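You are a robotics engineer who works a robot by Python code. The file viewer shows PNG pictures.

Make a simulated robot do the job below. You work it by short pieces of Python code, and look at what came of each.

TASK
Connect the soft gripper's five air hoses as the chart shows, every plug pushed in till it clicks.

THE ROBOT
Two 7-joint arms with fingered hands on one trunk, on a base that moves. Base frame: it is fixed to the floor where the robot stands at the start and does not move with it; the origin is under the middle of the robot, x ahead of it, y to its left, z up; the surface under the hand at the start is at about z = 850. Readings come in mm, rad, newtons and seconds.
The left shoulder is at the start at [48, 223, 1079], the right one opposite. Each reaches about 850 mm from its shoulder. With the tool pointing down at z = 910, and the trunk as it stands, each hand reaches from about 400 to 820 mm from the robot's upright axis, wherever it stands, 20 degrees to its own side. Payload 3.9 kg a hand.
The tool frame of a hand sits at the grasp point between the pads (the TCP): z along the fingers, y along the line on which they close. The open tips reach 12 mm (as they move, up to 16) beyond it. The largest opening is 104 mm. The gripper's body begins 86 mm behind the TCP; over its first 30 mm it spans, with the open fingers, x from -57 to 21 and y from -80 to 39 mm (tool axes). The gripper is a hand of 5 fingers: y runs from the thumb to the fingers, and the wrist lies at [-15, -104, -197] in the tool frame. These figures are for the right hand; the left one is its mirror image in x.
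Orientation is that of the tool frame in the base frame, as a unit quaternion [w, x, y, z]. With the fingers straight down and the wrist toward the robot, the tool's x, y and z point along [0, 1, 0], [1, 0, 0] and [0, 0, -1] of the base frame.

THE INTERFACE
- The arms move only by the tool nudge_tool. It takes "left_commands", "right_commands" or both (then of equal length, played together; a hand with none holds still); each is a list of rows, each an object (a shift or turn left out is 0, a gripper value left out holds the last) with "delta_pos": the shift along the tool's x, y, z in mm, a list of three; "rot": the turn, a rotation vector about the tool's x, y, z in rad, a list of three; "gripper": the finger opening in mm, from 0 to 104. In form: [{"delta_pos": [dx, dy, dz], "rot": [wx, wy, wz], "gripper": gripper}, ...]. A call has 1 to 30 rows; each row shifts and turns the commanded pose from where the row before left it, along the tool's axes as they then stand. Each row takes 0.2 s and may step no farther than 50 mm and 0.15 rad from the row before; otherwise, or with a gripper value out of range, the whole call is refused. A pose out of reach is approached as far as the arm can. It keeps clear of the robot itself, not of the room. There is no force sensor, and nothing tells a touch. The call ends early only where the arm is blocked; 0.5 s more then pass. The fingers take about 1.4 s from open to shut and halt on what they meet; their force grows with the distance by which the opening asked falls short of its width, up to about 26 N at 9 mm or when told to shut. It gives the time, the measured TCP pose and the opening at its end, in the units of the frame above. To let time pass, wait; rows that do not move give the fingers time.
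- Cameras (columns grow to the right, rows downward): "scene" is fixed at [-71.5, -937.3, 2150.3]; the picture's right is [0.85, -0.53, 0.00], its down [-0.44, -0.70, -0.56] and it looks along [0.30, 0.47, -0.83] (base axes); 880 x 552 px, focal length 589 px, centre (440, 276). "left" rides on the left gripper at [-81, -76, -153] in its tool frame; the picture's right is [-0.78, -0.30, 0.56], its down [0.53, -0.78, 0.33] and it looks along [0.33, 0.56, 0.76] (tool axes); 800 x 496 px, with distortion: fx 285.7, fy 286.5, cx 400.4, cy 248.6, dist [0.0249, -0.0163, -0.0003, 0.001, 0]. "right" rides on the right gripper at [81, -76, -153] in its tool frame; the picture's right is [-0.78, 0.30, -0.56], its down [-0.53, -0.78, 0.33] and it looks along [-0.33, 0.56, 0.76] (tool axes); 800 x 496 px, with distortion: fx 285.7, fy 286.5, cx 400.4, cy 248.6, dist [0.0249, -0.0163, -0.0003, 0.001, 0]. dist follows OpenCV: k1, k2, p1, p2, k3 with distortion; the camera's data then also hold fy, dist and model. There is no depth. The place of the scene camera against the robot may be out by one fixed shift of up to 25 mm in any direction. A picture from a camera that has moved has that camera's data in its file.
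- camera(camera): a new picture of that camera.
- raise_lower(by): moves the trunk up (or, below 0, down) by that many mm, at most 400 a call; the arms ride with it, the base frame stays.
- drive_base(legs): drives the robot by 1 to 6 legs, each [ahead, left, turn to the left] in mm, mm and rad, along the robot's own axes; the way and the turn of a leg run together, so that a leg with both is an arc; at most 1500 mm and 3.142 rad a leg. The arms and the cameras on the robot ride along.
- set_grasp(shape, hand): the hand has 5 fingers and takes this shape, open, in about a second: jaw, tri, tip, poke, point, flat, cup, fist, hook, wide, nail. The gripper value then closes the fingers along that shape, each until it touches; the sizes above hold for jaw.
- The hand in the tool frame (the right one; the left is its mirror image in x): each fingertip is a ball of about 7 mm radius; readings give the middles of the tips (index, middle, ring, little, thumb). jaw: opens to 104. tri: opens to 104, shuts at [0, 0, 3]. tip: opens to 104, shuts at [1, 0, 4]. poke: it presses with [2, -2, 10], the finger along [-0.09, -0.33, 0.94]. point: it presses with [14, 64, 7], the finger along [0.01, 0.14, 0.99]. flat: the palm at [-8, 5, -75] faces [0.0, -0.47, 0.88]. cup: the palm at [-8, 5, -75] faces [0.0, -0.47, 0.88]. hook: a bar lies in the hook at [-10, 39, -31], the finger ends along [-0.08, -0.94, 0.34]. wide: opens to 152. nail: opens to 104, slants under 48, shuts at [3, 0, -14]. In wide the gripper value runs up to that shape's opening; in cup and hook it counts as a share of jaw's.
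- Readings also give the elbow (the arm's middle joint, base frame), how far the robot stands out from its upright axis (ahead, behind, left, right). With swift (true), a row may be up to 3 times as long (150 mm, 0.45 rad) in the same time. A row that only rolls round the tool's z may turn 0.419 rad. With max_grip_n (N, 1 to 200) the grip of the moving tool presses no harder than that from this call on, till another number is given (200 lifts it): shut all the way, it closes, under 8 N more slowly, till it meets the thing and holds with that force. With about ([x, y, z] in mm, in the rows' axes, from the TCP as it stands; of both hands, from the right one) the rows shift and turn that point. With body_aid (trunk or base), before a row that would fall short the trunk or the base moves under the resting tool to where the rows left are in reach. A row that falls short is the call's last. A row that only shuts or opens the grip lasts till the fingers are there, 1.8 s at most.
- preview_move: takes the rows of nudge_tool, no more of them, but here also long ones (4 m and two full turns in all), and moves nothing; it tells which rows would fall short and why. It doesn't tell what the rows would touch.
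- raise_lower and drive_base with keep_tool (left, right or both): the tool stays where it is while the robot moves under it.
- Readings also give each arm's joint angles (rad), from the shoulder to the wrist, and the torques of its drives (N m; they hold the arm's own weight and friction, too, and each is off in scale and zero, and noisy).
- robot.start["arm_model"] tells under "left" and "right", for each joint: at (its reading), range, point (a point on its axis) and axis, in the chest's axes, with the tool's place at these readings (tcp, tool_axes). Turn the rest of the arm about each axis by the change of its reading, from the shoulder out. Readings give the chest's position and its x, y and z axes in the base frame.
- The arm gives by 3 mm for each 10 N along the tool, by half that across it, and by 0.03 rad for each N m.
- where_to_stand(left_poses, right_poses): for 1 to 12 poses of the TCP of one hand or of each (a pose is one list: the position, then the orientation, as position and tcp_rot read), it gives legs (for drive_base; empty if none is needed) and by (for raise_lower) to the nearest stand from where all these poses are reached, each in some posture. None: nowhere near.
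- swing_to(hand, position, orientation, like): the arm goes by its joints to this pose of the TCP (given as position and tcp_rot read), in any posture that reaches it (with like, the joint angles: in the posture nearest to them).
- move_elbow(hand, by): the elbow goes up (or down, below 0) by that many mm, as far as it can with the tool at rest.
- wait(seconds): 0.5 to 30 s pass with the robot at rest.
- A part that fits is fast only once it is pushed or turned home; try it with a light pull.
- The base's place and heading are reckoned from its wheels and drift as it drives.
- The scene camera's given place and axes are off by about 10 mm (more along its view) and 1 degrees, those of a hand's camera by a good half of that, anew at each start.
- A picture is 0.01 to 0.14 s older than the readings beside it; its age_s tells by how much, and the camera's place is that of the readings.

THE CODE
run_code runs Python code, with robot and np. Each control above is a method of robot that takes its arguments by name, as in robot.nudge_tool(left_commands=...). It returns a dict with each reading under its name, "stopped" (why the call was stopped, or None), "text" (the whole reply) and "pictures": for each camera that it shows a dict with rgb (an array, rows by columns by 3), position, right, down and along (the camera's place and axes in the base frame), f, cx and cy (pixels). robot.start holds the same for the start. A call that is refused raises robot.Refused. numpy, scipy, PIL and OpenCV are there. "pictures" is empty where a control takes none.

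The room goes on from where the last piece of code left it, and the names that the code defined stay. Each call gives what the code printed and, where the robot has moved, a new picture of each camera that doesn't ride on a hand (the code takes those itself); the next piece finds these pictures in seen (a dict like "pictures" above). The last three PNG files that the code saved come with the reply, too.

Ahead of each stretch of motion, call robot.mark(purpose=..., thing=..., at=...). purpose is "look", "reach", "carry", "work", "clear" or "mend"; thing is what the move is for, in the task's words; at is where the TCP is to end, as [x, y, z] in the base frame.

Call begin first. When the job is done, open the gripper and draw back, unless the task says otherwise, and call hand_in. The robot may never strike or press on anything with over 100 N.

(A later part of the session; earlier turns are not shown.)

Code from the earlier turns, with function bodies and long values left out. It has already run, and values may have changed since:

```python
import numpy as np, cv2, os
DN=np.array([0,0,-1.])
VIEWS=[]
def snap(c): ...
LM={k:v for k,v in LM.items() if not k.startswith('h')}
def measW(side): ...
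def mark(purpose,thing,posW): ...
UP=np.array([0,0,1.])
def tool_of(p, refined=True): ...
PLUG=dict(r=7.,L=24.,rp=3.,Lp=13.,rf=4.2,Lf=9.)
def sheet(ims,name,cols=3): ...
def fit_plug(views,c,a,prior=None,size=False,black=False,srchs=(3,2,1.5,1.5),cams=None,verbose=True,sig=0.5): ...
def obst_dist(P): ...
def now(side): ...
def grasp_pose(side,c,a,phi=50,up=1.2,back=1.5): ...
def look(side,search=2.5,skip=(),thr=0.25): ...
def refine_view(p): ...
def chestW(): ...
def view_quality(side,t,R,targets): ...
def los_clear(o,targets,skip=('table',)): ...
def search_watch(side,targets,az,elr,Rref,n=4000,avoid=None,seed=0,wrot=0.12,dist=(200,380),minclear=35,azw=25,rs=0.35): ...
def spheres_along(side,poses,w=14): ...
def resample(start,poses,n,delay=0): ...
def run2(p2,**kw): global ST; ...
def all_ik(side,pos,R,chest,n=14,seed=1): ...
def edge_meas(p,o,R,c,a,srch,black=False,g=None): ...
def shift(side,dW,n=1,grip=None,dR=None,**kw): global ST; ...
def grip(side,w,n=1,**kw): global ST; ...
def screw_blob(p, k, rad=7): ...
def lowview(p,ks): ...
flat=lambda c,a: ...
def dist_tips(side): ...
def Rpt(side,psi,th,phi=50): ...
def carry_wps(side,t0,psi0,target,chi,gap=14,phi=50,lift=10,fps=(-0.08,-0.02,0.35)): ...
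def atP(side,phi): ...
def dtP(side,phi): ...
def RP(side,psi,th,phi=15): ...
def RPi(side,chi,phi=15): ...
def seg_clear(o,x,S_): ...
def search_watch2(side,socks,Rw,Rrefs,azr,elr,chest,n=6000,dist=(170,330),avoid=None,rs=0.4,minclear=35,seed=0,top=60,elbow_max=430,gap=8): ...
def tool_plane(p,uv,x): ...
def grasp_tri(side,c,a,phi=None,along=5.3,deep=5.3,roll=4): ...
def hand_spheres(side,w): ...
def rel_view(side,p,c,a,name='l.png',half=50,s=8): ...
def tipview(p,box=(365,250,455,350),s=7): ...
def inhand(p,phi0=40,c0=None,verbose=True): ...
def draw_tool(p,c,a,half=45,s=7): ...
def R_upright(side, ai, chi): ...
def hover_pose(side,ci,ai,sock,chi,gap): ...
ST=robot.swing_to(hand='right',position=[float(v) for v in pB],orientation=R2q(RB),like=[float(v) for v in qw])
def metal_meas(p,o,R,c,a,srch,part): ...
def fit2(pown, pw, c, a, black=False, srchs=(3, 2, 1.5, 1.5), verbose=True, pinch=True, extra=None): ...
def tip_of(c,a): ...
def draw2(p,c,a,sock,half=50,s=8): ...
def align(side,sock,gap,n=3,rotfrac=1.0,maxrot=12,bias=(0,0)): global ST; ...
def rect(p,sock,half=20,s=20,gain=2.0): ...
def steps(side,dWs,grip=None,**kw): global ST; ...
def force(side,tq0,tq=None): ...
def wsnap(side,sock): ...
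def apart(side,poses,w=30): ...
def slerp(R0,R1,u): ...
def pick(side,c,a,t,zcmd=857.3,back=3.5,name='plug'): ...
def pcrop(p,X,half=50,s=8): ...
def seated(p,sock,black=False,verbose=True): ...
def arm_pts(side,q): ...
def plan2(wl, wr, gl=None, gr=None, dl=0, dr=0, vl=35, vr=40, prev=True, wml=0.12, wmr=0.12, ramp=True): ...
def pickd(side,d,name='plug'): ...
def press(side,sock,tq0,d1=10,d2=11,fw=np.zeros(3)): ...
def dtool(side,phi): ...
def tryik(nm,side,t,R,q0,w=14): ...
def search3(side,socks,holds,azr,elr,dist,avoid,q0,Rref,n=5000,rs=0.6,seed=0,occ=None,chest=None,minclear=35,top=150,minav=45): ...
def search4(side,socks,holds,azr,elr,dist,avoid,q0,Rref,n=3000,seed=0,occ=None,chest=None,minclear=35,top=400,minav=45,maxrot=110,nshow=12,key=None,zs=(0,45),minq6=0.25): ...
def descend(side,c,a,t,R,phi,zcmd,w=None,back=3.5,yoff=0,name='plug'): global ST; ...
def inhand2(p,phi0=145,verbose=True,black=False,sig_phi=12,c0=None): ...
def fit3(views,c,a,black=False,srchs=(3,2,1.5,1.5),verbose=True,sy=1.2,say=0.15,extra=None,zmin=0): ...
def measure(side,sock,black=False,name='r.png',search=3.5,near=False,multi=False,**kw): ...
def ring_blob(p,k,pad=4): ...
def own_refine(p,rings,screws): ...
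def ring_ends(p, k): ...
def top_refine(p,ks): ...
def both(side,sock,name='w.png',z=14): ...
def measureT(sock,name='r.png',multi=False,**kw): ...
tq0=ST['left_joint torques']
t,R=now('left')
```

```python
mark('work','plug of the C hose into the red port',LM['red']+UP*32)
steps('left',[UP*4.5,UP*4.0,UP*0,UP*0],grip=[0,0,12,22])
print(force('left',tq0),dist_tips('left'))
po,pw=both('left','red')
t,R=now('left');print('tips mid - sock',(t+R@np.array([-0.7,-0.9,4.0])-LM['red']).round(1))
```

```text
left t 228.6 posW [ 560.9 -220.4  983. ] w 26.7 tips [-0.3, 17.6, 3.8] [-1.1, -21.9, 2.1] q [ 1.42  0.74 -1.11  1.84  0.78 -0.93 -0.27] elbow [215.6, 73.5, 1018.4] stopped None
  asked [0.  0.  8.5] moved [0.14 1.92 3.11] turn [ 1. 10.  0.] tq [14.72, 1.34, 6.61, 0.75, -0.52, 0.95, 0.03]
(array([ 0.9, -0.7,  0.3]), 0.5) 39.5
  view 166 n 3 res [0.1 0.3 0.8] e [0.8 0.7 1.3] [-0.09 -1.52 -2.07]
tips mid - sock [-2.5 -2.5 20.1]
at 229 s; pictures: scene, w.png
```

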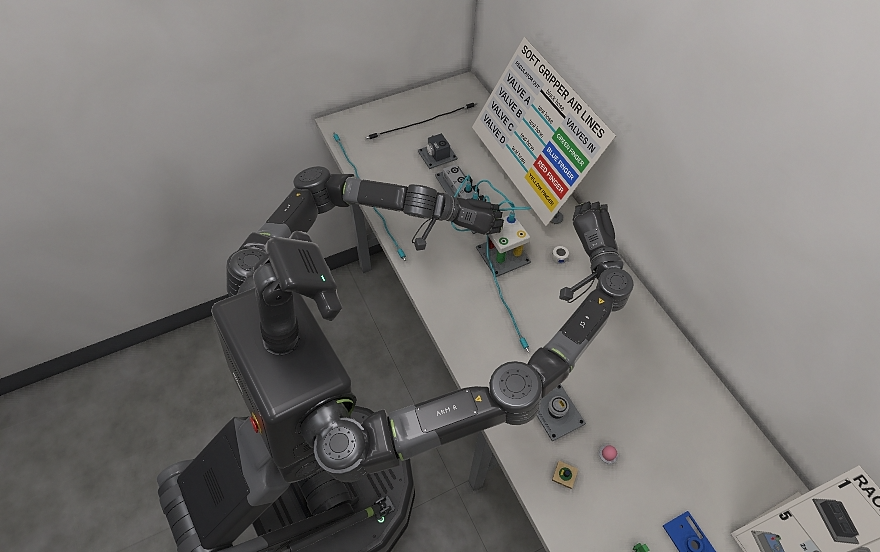

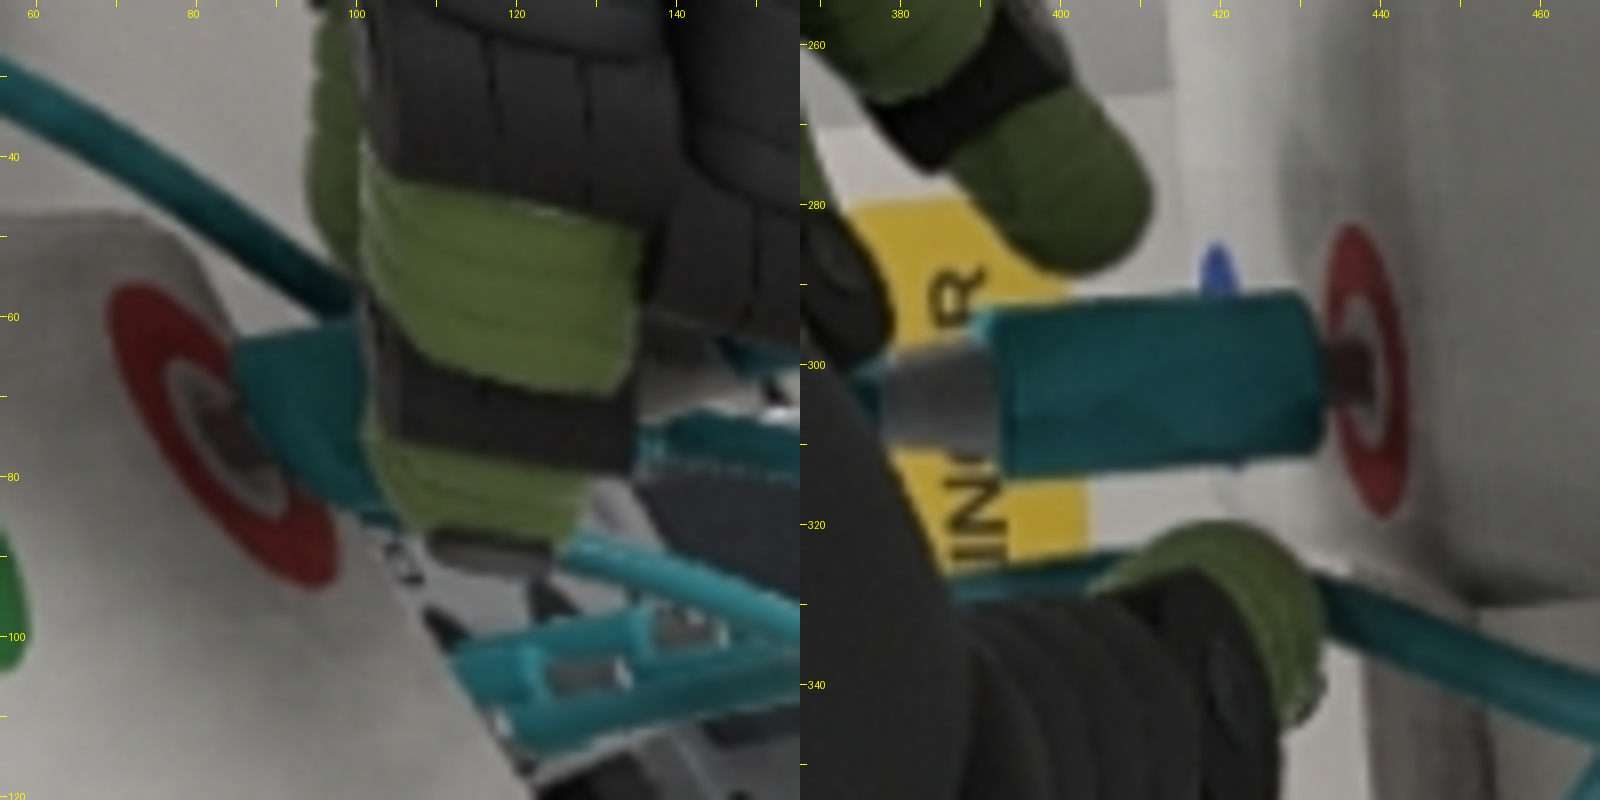

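```python
top_refine(po,['yellow','green','red'])
P=LM['red']
def pr(c,a):
    x=c+a*((P[2]-c[2])/a[2]);return [(x[0]-P[0])/0.5,(x[1]-P[1])/0.5]
c,a=fit_plug([po,pw],P+UP*17.5,DN,prior=pr)
print('gap',c[2]-P[2]-12.6,a)
sheet([draw2(pw,c,a,P),draw2(po,c,a,P)],'r.png')
t,R=tool_of(po);print('tips mid - sock',(t+R@np.array([-0.7,-0.9,4.0])-P).round(1), 'now',now('left')[0],t,measW('left')[0])
sh=c-a*12.6;print('shoulder',sh-P)
```

```text
view 167 n 3 res [1.2 0.4 0.5] e [-1.4  2.3  0.8] [ 0.26  1.88 -0.06]
plug [ 564.99 -221.8   977.8 ] [ 0.007 -0.017 -1.   ] az -66.5 n [24, 12] rms 1.11 sd [0.18 0.12 0.12 0.36 0.39] 
gap 5.627701788909599 [ 0.007 -0.017 -1.   ]
tips mid - sock [-2.2 -0.3 19.6] now [ 559.641 -224.881  982.881] [ 559.979 -222.719  982.386] [ 560.871 -220.428  983.   ]
shoulder [ 0.557 -0.541 30.826]
at 229 s; pictures: r.png
```

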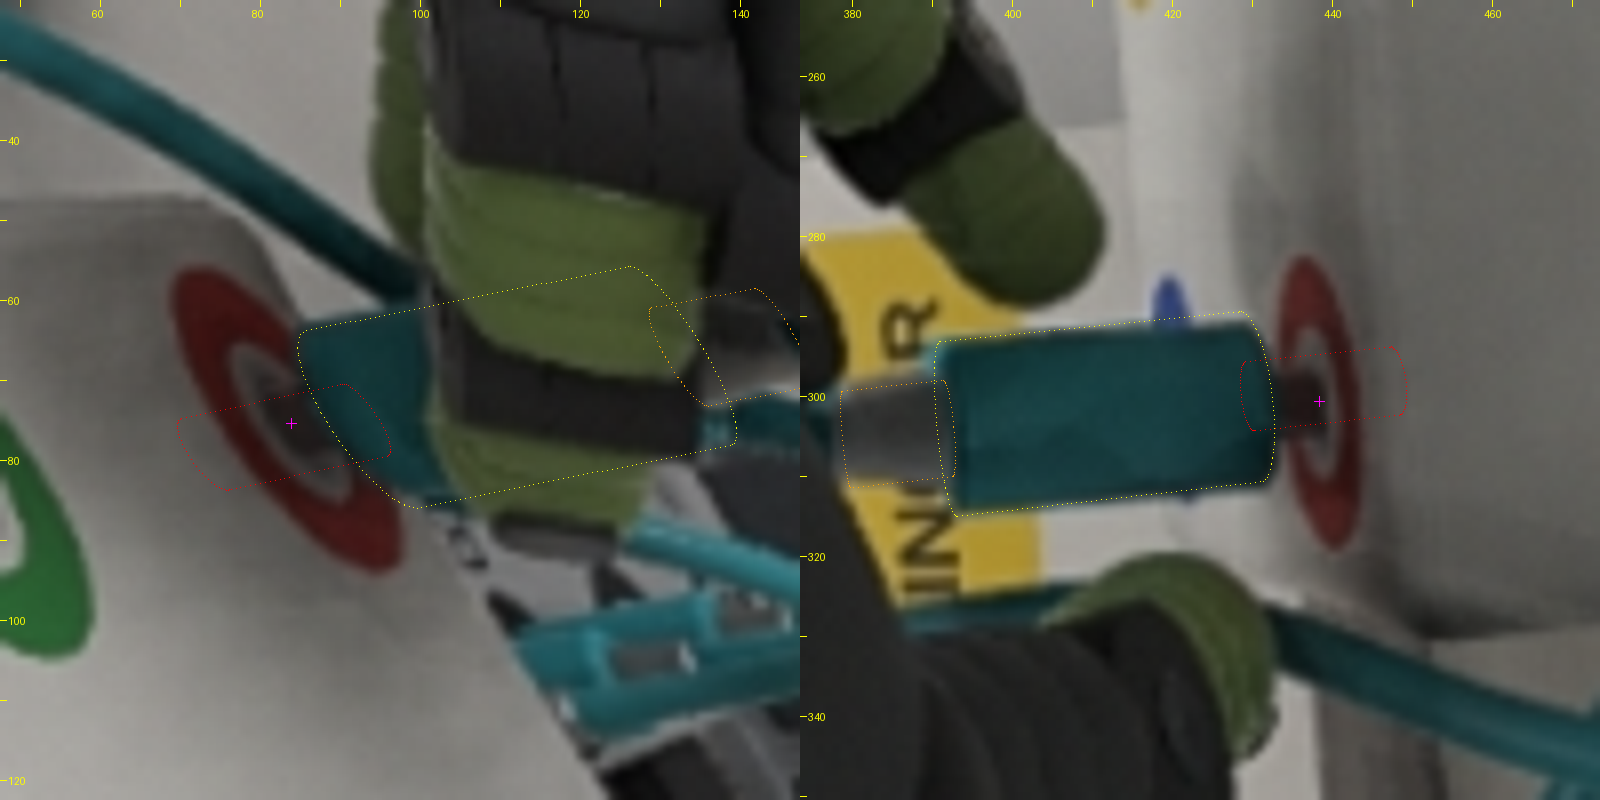

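```python
d=np.array([2.9,0.6,17.9])
steps('left',[d*0.5,d*0.5],grip=[22,20])
grip('left',0,n=6,max_grip_n=7);print(dist_tips('left'),force('left',tq0))
po,pw=both('left','red',z=22)
```

```text
left t 229.6 posW [ 562.6 -220.4 1001.3] w 22.3 tips [-1.2, 16.7, 3.4] [0.2, -18.3, 1.3] q [ 1.48  0.74 -1.12  1.82  0.83 -0.95 -0.28] elbow [220.4, 71.5, 1028.1] stopped None
  asked [ 2.9  0.6 17.9] moved [ 3.66  1.85 18.48] turn [ 1.  1. -2.] tq [15.51, 0.89, 7.23, 0.17, -0.67, 1.19, 0.03]
left t 232.1 posW [ 562.7 -220.5 1001.4] w 4.7 tips [-0.9, 7.4, 3.8] [-0.3, -11.0, 3.5] q [ 1.48  0.74 -1.12  1.82  0.83 -0.94 -0.28] elbow [220.4, 71.5, 1028.1] stopped None
18.4 (array([-0.9,  0. ,  0.8]), 0.7)
  view 168 n 3 res [0.1 0.3 0.8] e [0.7 0.6 1. ] [-0.1  -1.62 -2.06]
at 232 s; pictures: scene, w.png
```

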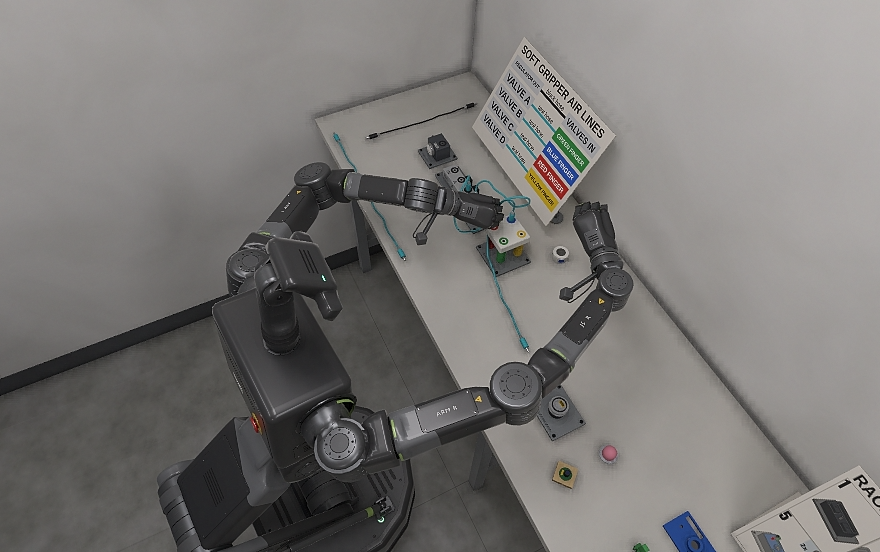

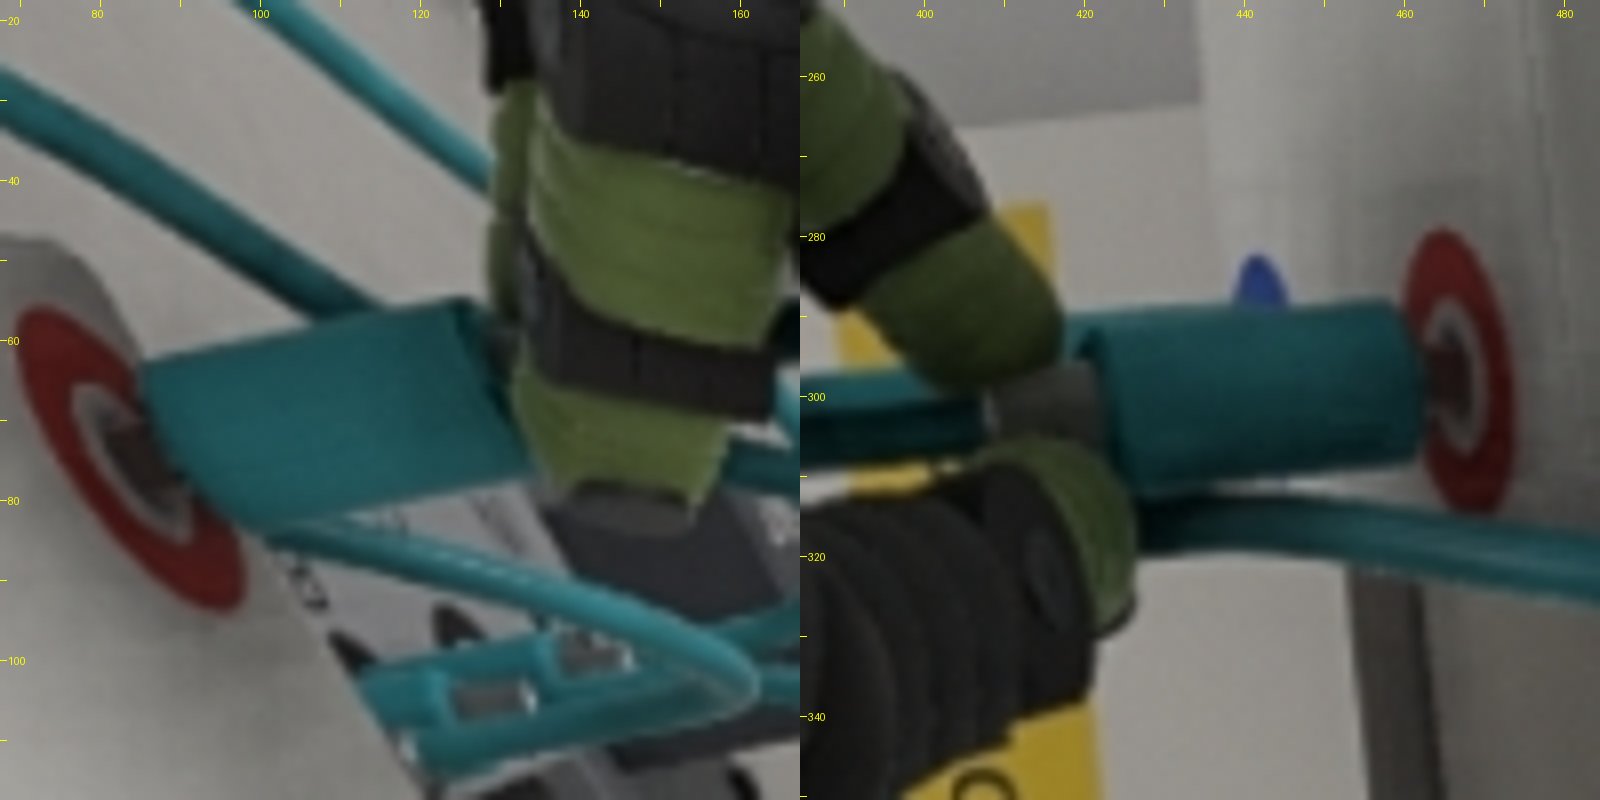

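```python
tq0=ST['left_joint torques']
d=np.array([-0.9,1.3,-12.0])
steps('left',[d*0.15,d*0.3,d*0.3,d*0.25],max_grip_n=11)
print(dist_tips('left'),force('left',tq0))
po,pw=both('left','red',z=22)
```

```text
left t 233.4 posW [ 561.6 -220.5  991.9] w 2.6 tips [-0.9, 7.4, 3.8] [3.8, -8.3, 3.1] q [ 1.45  0.74 -1.12  1.83  0.8  -0.92 -0.27] elbow [220.3, 71.9, 1026.2] stopped None
  asked [ -0.9   1.3 -12. ] moved [-0.89 -0.14 -8.74] turn [ -5. -10.  -2.] tq [9.86, 2.16, 2.66, -0.6, 0.34, -0.34, 0.21]
16.4 (array([ 0.9, -1.6,  8. ]), 8.2)
  view 170 n 3 res [0.1 0.3 0.7] e [0.8 0.9 1.3] [ 0.14 -2.3  -1.5 ]
at 234 s; pictures: scene, w.png
```

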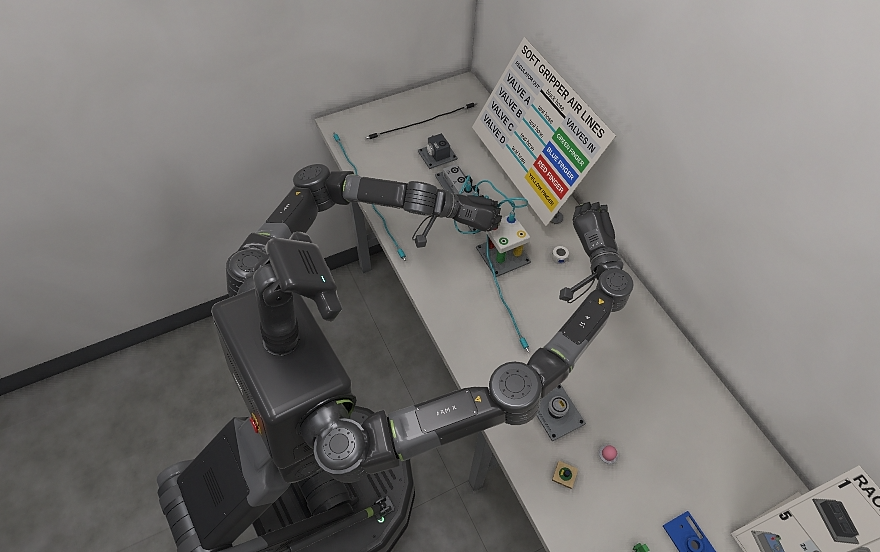

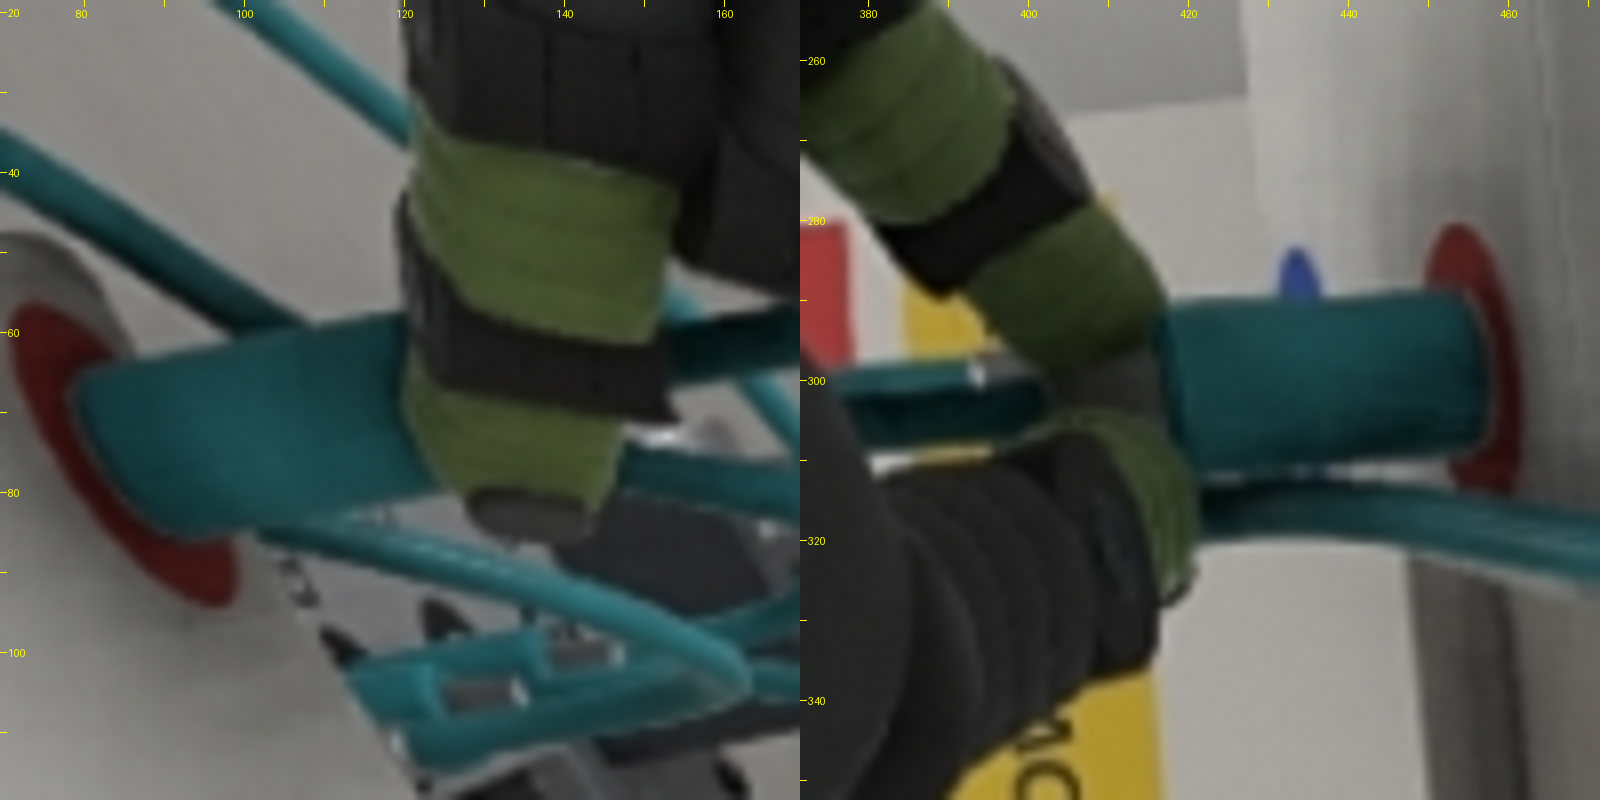

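```python
seated(pw,'red');p_1=pw
d=np.array([-0.5,1.2,-7.5])
steps('left',[d*0.3,d*0.4,d*0.3],max_grip_n=13)
print(dist_tips('left'),force('left',tq0))
pw=wsnap('right','red');seated(pw,'red');po=snap('left')
sheet([pcrop(p_1,LM['red']+UP*18),pcrop(pw,LM['red']+UP*18),rect(p_1,'red'),rect(pw,'red')],'w.png',2)
```

```text
red gap 0.76 axis [-0.036  0.016 -0.999]
left t 234.6 posW [ 556.5 -223.2  986.1] w 0.2 tips [-2.0, 4.9, 4.2] [9.7, -6.0, 1.4] q [ 1.44  0.75 -1.12  1.84  0.78 -0.92 -0.26] elbow [217.1, 75.8, 1022.5] stopped None
  asked [-0.5  1.2 -7.5] moved [-6.1  -1.87 -8.39] turn [ 1.  6. -5.] tq [11.24, 5.67, 4.32, -3.81, -1.22, -0.65, -0.09]
16.2 (array([-5.5, -6.6,  6.4]), 6.1)
  view 172 n 1 res [0.2] e [ 2.1 -2.9  1.4] [-0.9  -2.19 -1.72]
red gap 0.79 axis [-0.077 -0.    -0.997]
at 235 s; pictures: scene, w.png
```

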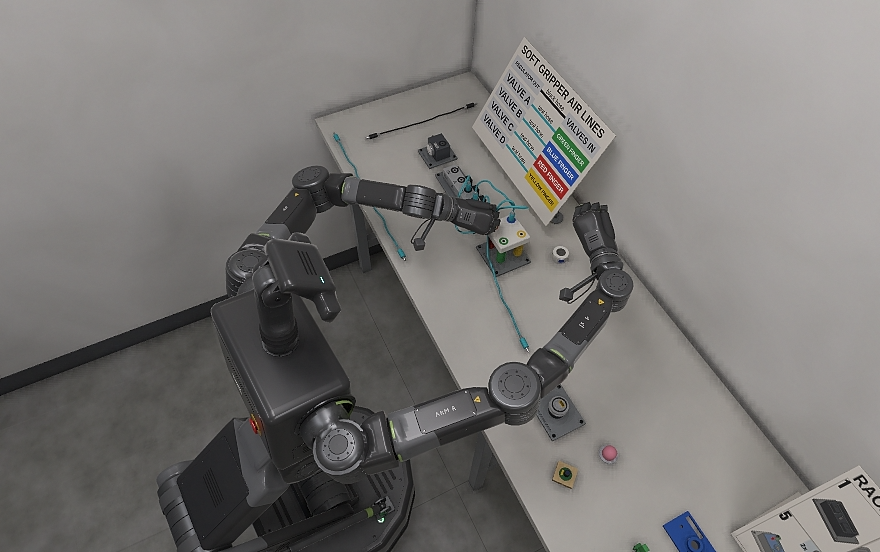

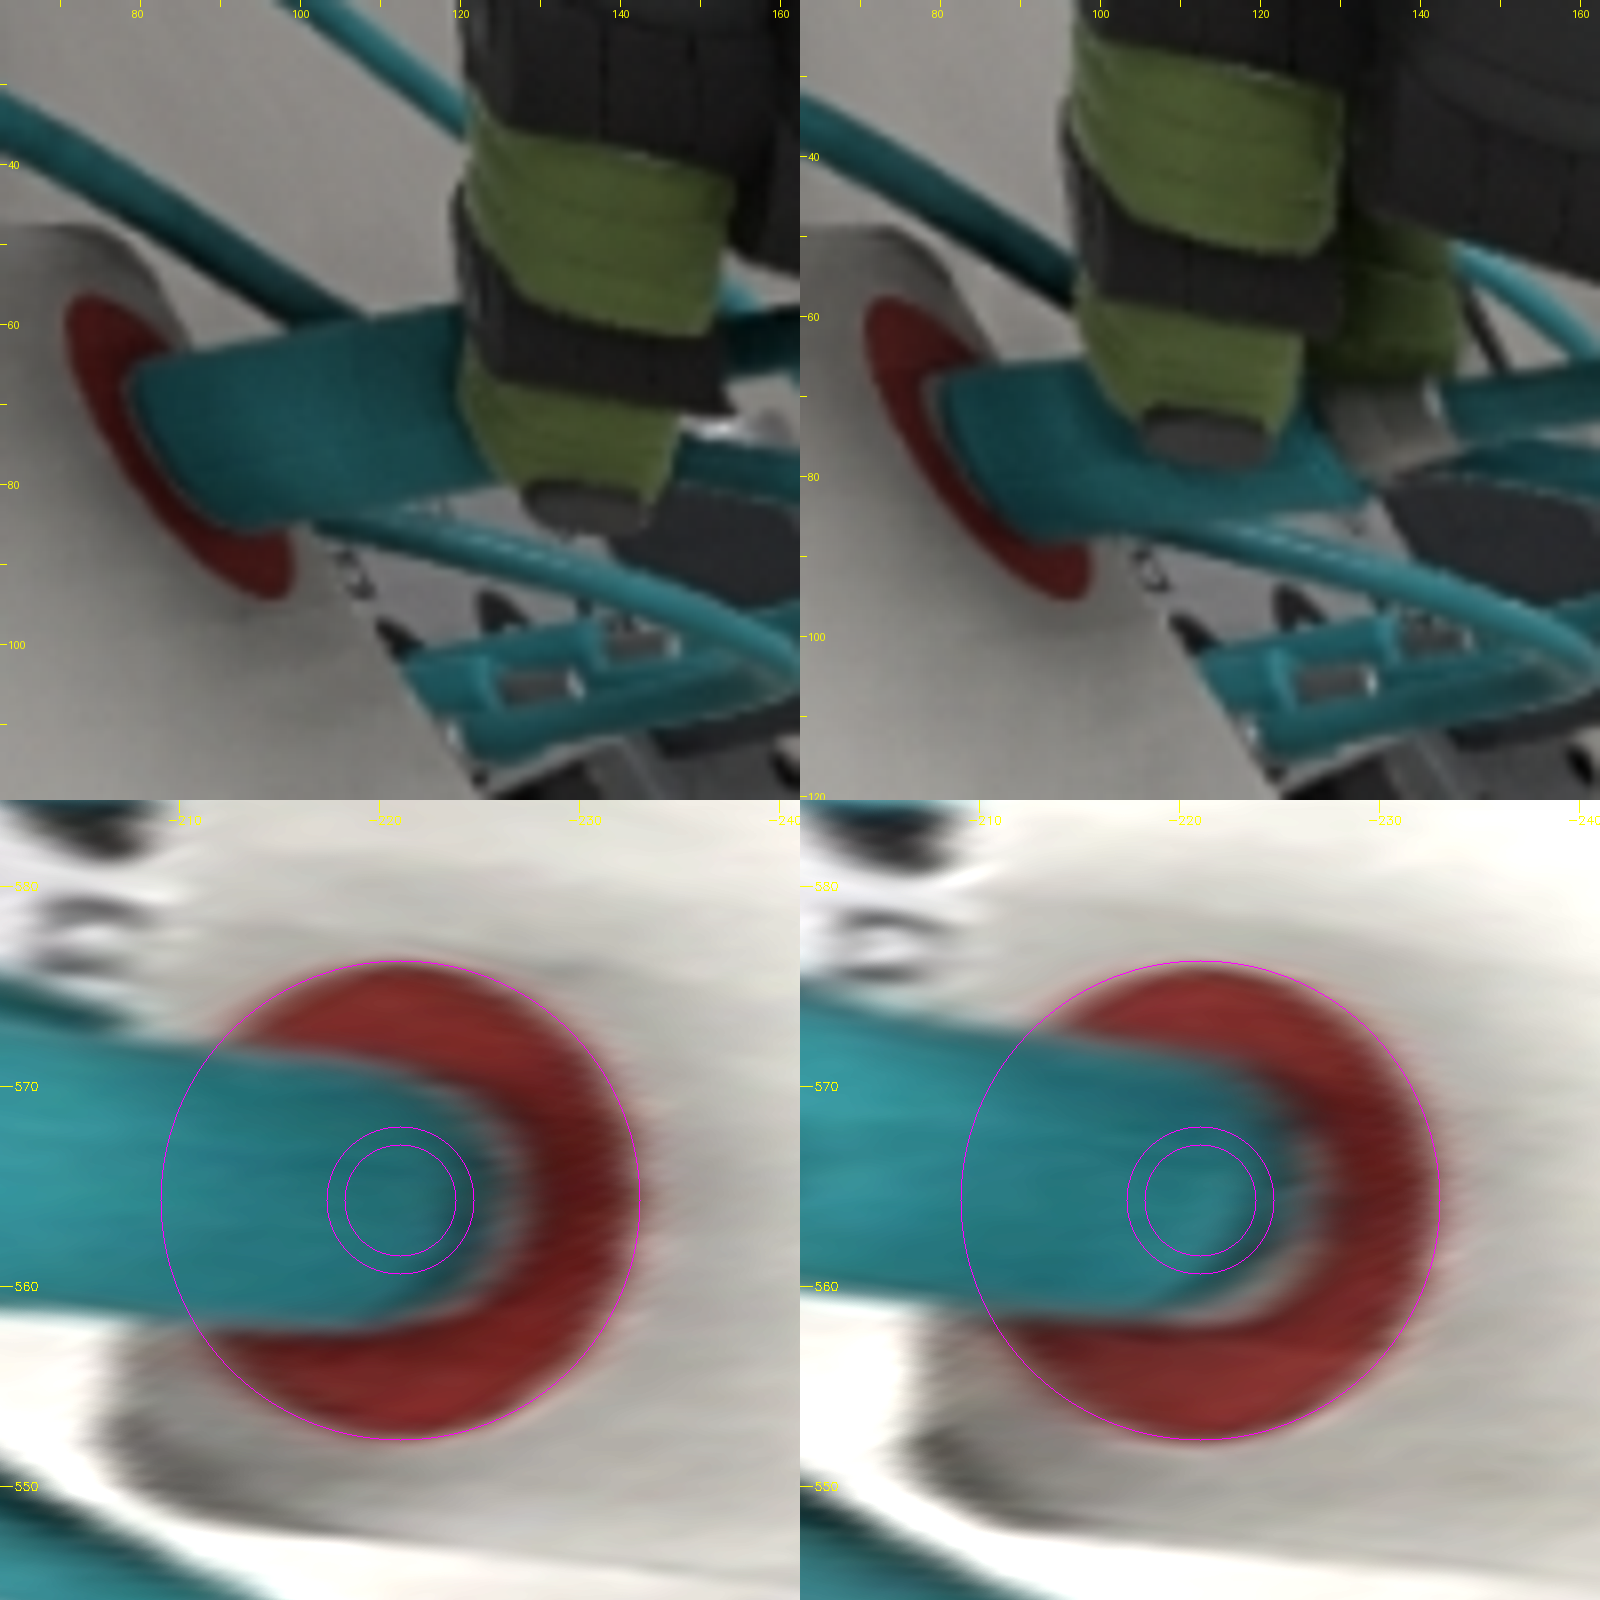

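```python
steps('left',[[0.0,-1.8,2.0],[0.7,-0.7,0],[0.7,0,-3.0]],grip=[8,20,21])
print(dist_tips('left'),force('left',tq0))
pw=wsnap('right','red');seated(pw,'red');seated(pw,'blue');po=snap('left')
sheet([pcrop(pw,LM['red']+UP*18),pcrop(po,LM['red']+UP*18),rect(pw,'red'),rect(pw,'blue')],'w.png',2)
```

```text
left t 236.4 posW [ 561.7 -219.5  979.9] w 23.5 tips [-0.3, 18.2, 3.2] [-0.4, -19.1, 2.7] q [ 1.43  0.74 -1.13  1.83  0.78 -0.92 -0.26] elbow [217.9, 71.6, 1018.8] stopped None
  asked [ 1.4 -2.5 -1. ] moved [ 5.37  1.5  -4.8 ] turn [3. 5. 7.] tq [14.88, 0.7, 6.69, 0.56, -0.52, 0.97, 0.04]
37.3 (array([-0.1,  0.4, -0.4]), -0.4)
  view 174 n 2 res [0.2 0. ] e [ 1.9 -2.   1.3] [-0.64 -1.79 -1.18]
red gap 0.85 axis [ 0.     0.008 -1.   ]
blue gap -0.06 axis [-0.015 -0.004 -1.   ]
at 236 s; pictures: scene, w.png
```

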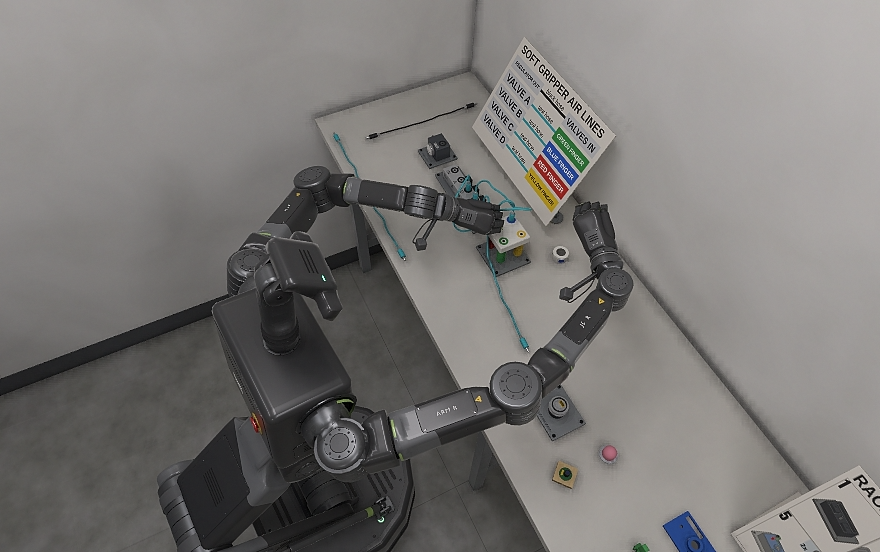

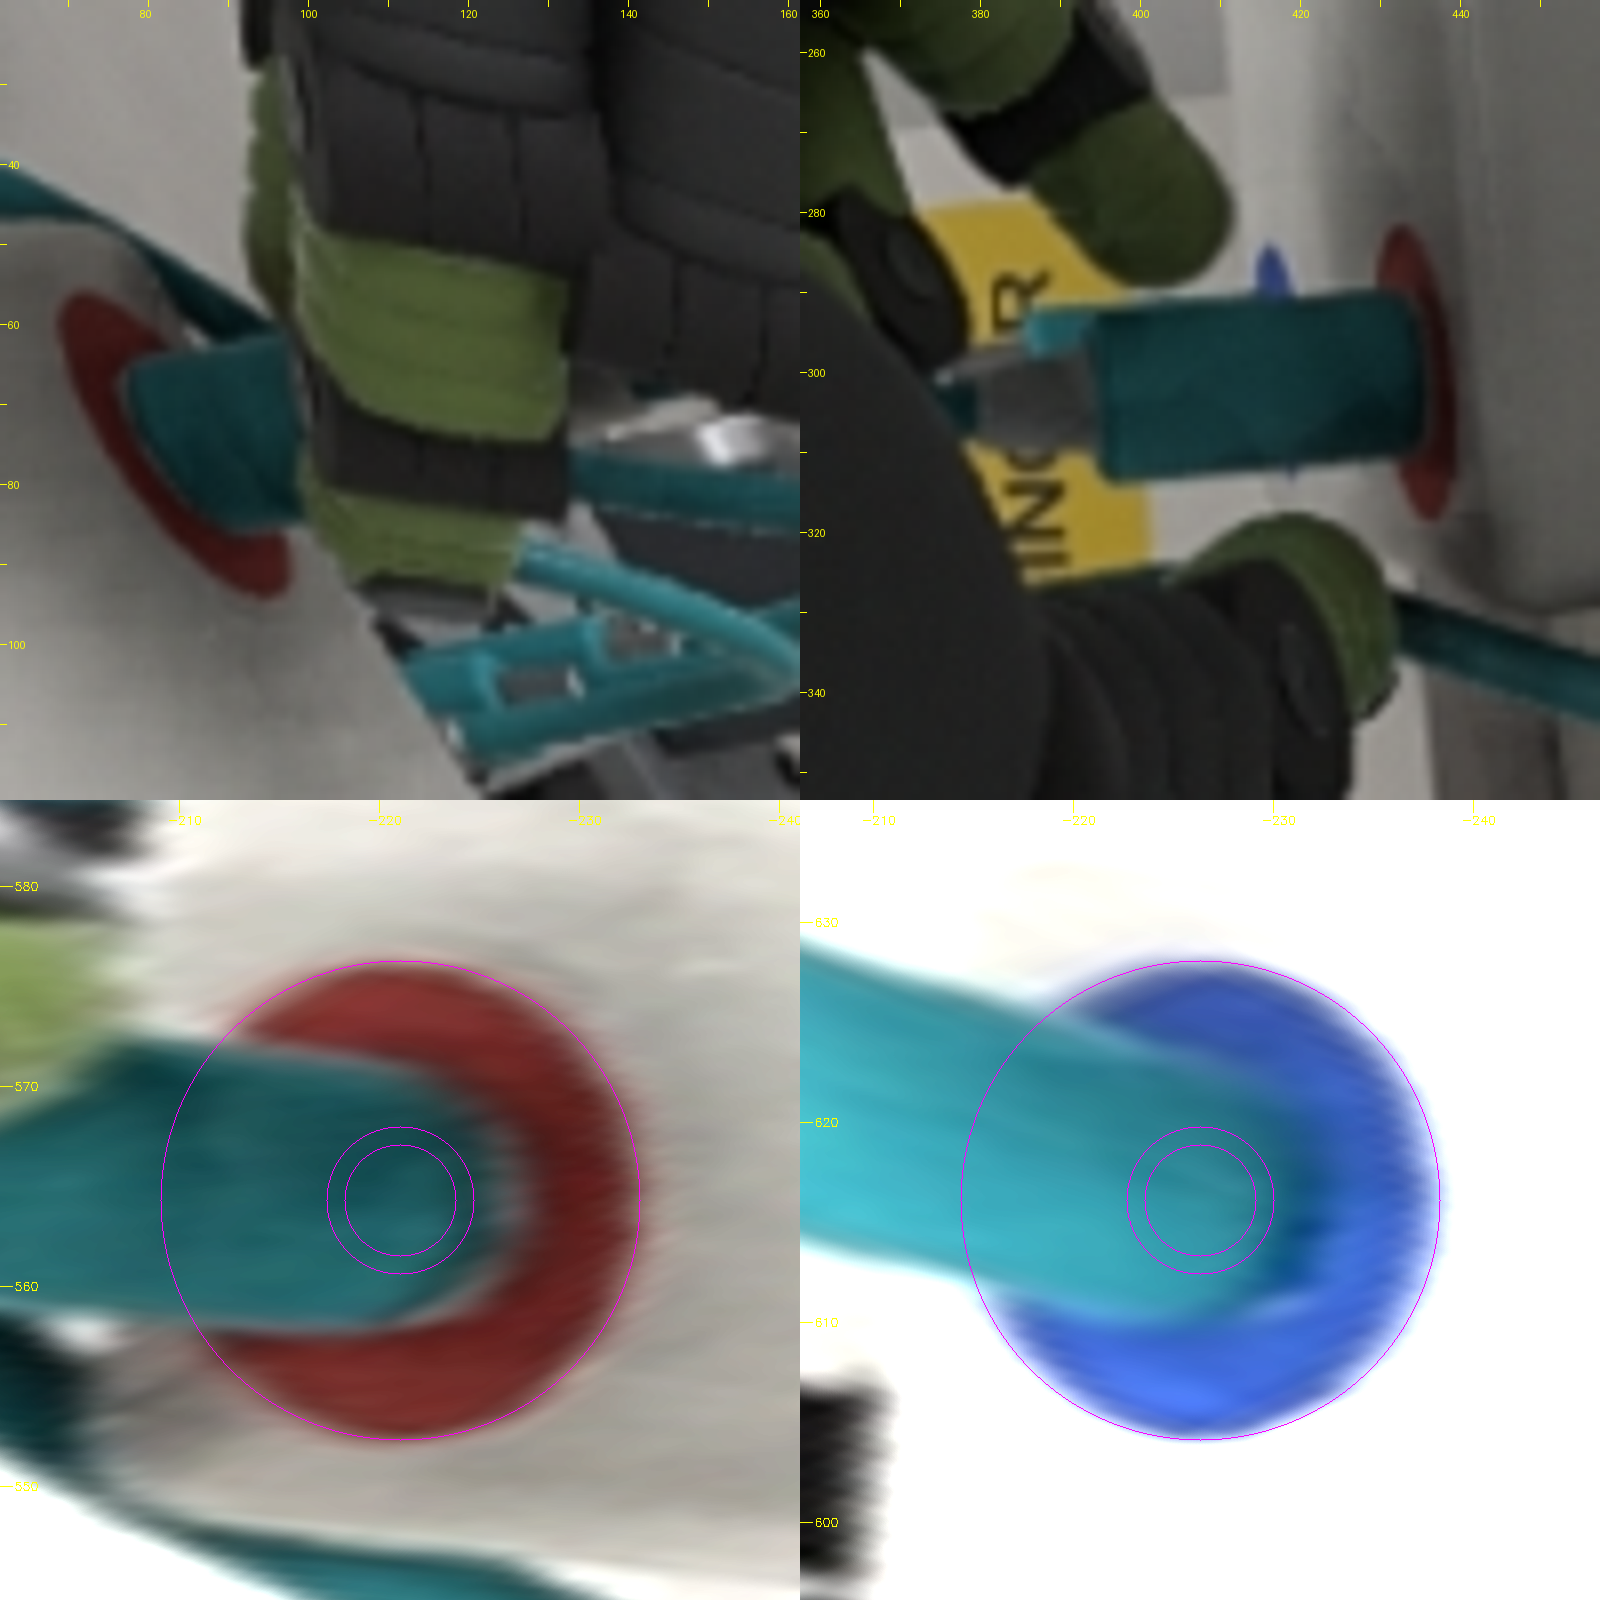

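```python
top_refine(po,['yellow','green'])
P=LM['red']
c,a=fit_plug([po],P+UP*13,DN,prior=lambda c,a:[(c[0]-P[0])/0.3,(c[1]-P[1])/1.5,a[0]/0.02,a[1]/0.02]);print(c-P)
# earlier own-camera pictures near the blue port
L=[(q['id'],np.round(tool_of(q)[0]-LM['blue'],1),q['state']['t'],q['state']['left_gripper_width']) for q in VIEWS if q['cam']=='left' and np.linalg.norm(tool_of(q)[0]-LM['blue'])<50]
for l in L: print(l)
print([(q['id'],q['state']['t']) for q in VIEWS[120:] if q['cam']=='right'])
```

```text
view 175 n 2 res [0.6 0.6] e [-1.   1.3  0.1] [0.31 1.58 0.29]
plug [ 564.61 -221.4   972.75] [-0.003 -0.007 -1.   ] az -109.7 n [28] rms 1.44 sd [0.46 0.11 0.23 0.37 0.3 ] 
[ 0.267 -0.354 13.177]
(114, array([-4.9, -4.6, 36.8]), 176.5, 4.1)
(116, array([-7.2, -5.5, 31.9]), 177.2, 4.1)
(119, array([-5.9, -3.8, 26.5]), 179.1, 3.6)
(121, array([-9. , -6.6, 15.2]), 180.7, 2.4)
(123, array([-8.9, -3.9, 22.2]), 182.6, 24.9)
(125, array([-0. , -7. , 29.6]), 185.2, 24.9)
(127, array([ 1.2, -5. , 29.9]), 187.6, 9.7)
(129, array([-1.1, -4.8, 26.4]), 188.5, 7.9)
(131, array([-2. , -4. , 20.8]), 189.8, 6.4)
(133, array([-2.9, -4.9, 14.5]), 190.9, 5.0)
(135, array([-2.3, -1. , 38.3]), 193.8, 23.8)
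(137, array([-3.5, -1.8, 41. ]), 197.1, 0.7)
(139, array([-2.6, -2.8, 37.7]), 198.4, 0.0)
(141, array([-3.4, -2.3, 31.4]), 199.6, 0.0)
(143, array([-2.2, -1.3, 35.3]), 200.8, 0.0)
[(120, 180.7), (122, 182.6), (124, 185.2), (126, 187.6), (128, 188.5), (130, 189.8), (132, 190.9), (134, 193.8), (136, 197.1), (138, 198.4), (140, 199.6), (142, 200.8), (146, 206.2), (150, 216.5), (153, 218.7), (155, 220.8), (156, 225.1), (158, 225.8), (160, 226.7), (162, 226.7), (165, 226.7), (166, 228.6), (168, 232.1), (170, 233.4), (172, 234.6), (174, 236.4)]
at 236 s; pictures: none, as the robot has not moved
```

```python
def lumrect(p,sock,z=0):
    im=rect(p,sock);return im
ims=[]
for i in (135,139,141,143):
    q=VIEWS[i];ims.append(pcrop(q,LM['blue']+UP*12))
sheet(ims,'a.png',2)
ims=[]
for i in (134,138,140,142):
    q=VIEWS[i];seated(q,'blue');ims.append(pcrop(q,LM['blue']+UP*12))
sheet(ims,'b.png',2)
for i in (146,166,170,174): seated(VIEWS[i],'blue')
```

```text
blue gap -2.16 axis [ 0.016 -0.043 -0.999]
blue gap -2.3 axis [-0.025 -0.029 -0.999]
blue gap -2.0 axis [-0.024 -0.021 -0.999]
blue gap -2.16 axis [-0.005 -0.06  -0.998]
blue gap 0.04 axis [ 0.042 -0.015 -0.999]
blue gap -1.21 axis [-0.001 -0.005 -1.   ]
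blue gap -0.04 axis [-0.015 -0.004 -1.   ]
blue gap -0.06 axis [-0.015 -0.004 -1.   ]
at 236 s; pictures: a.png, b.png
```

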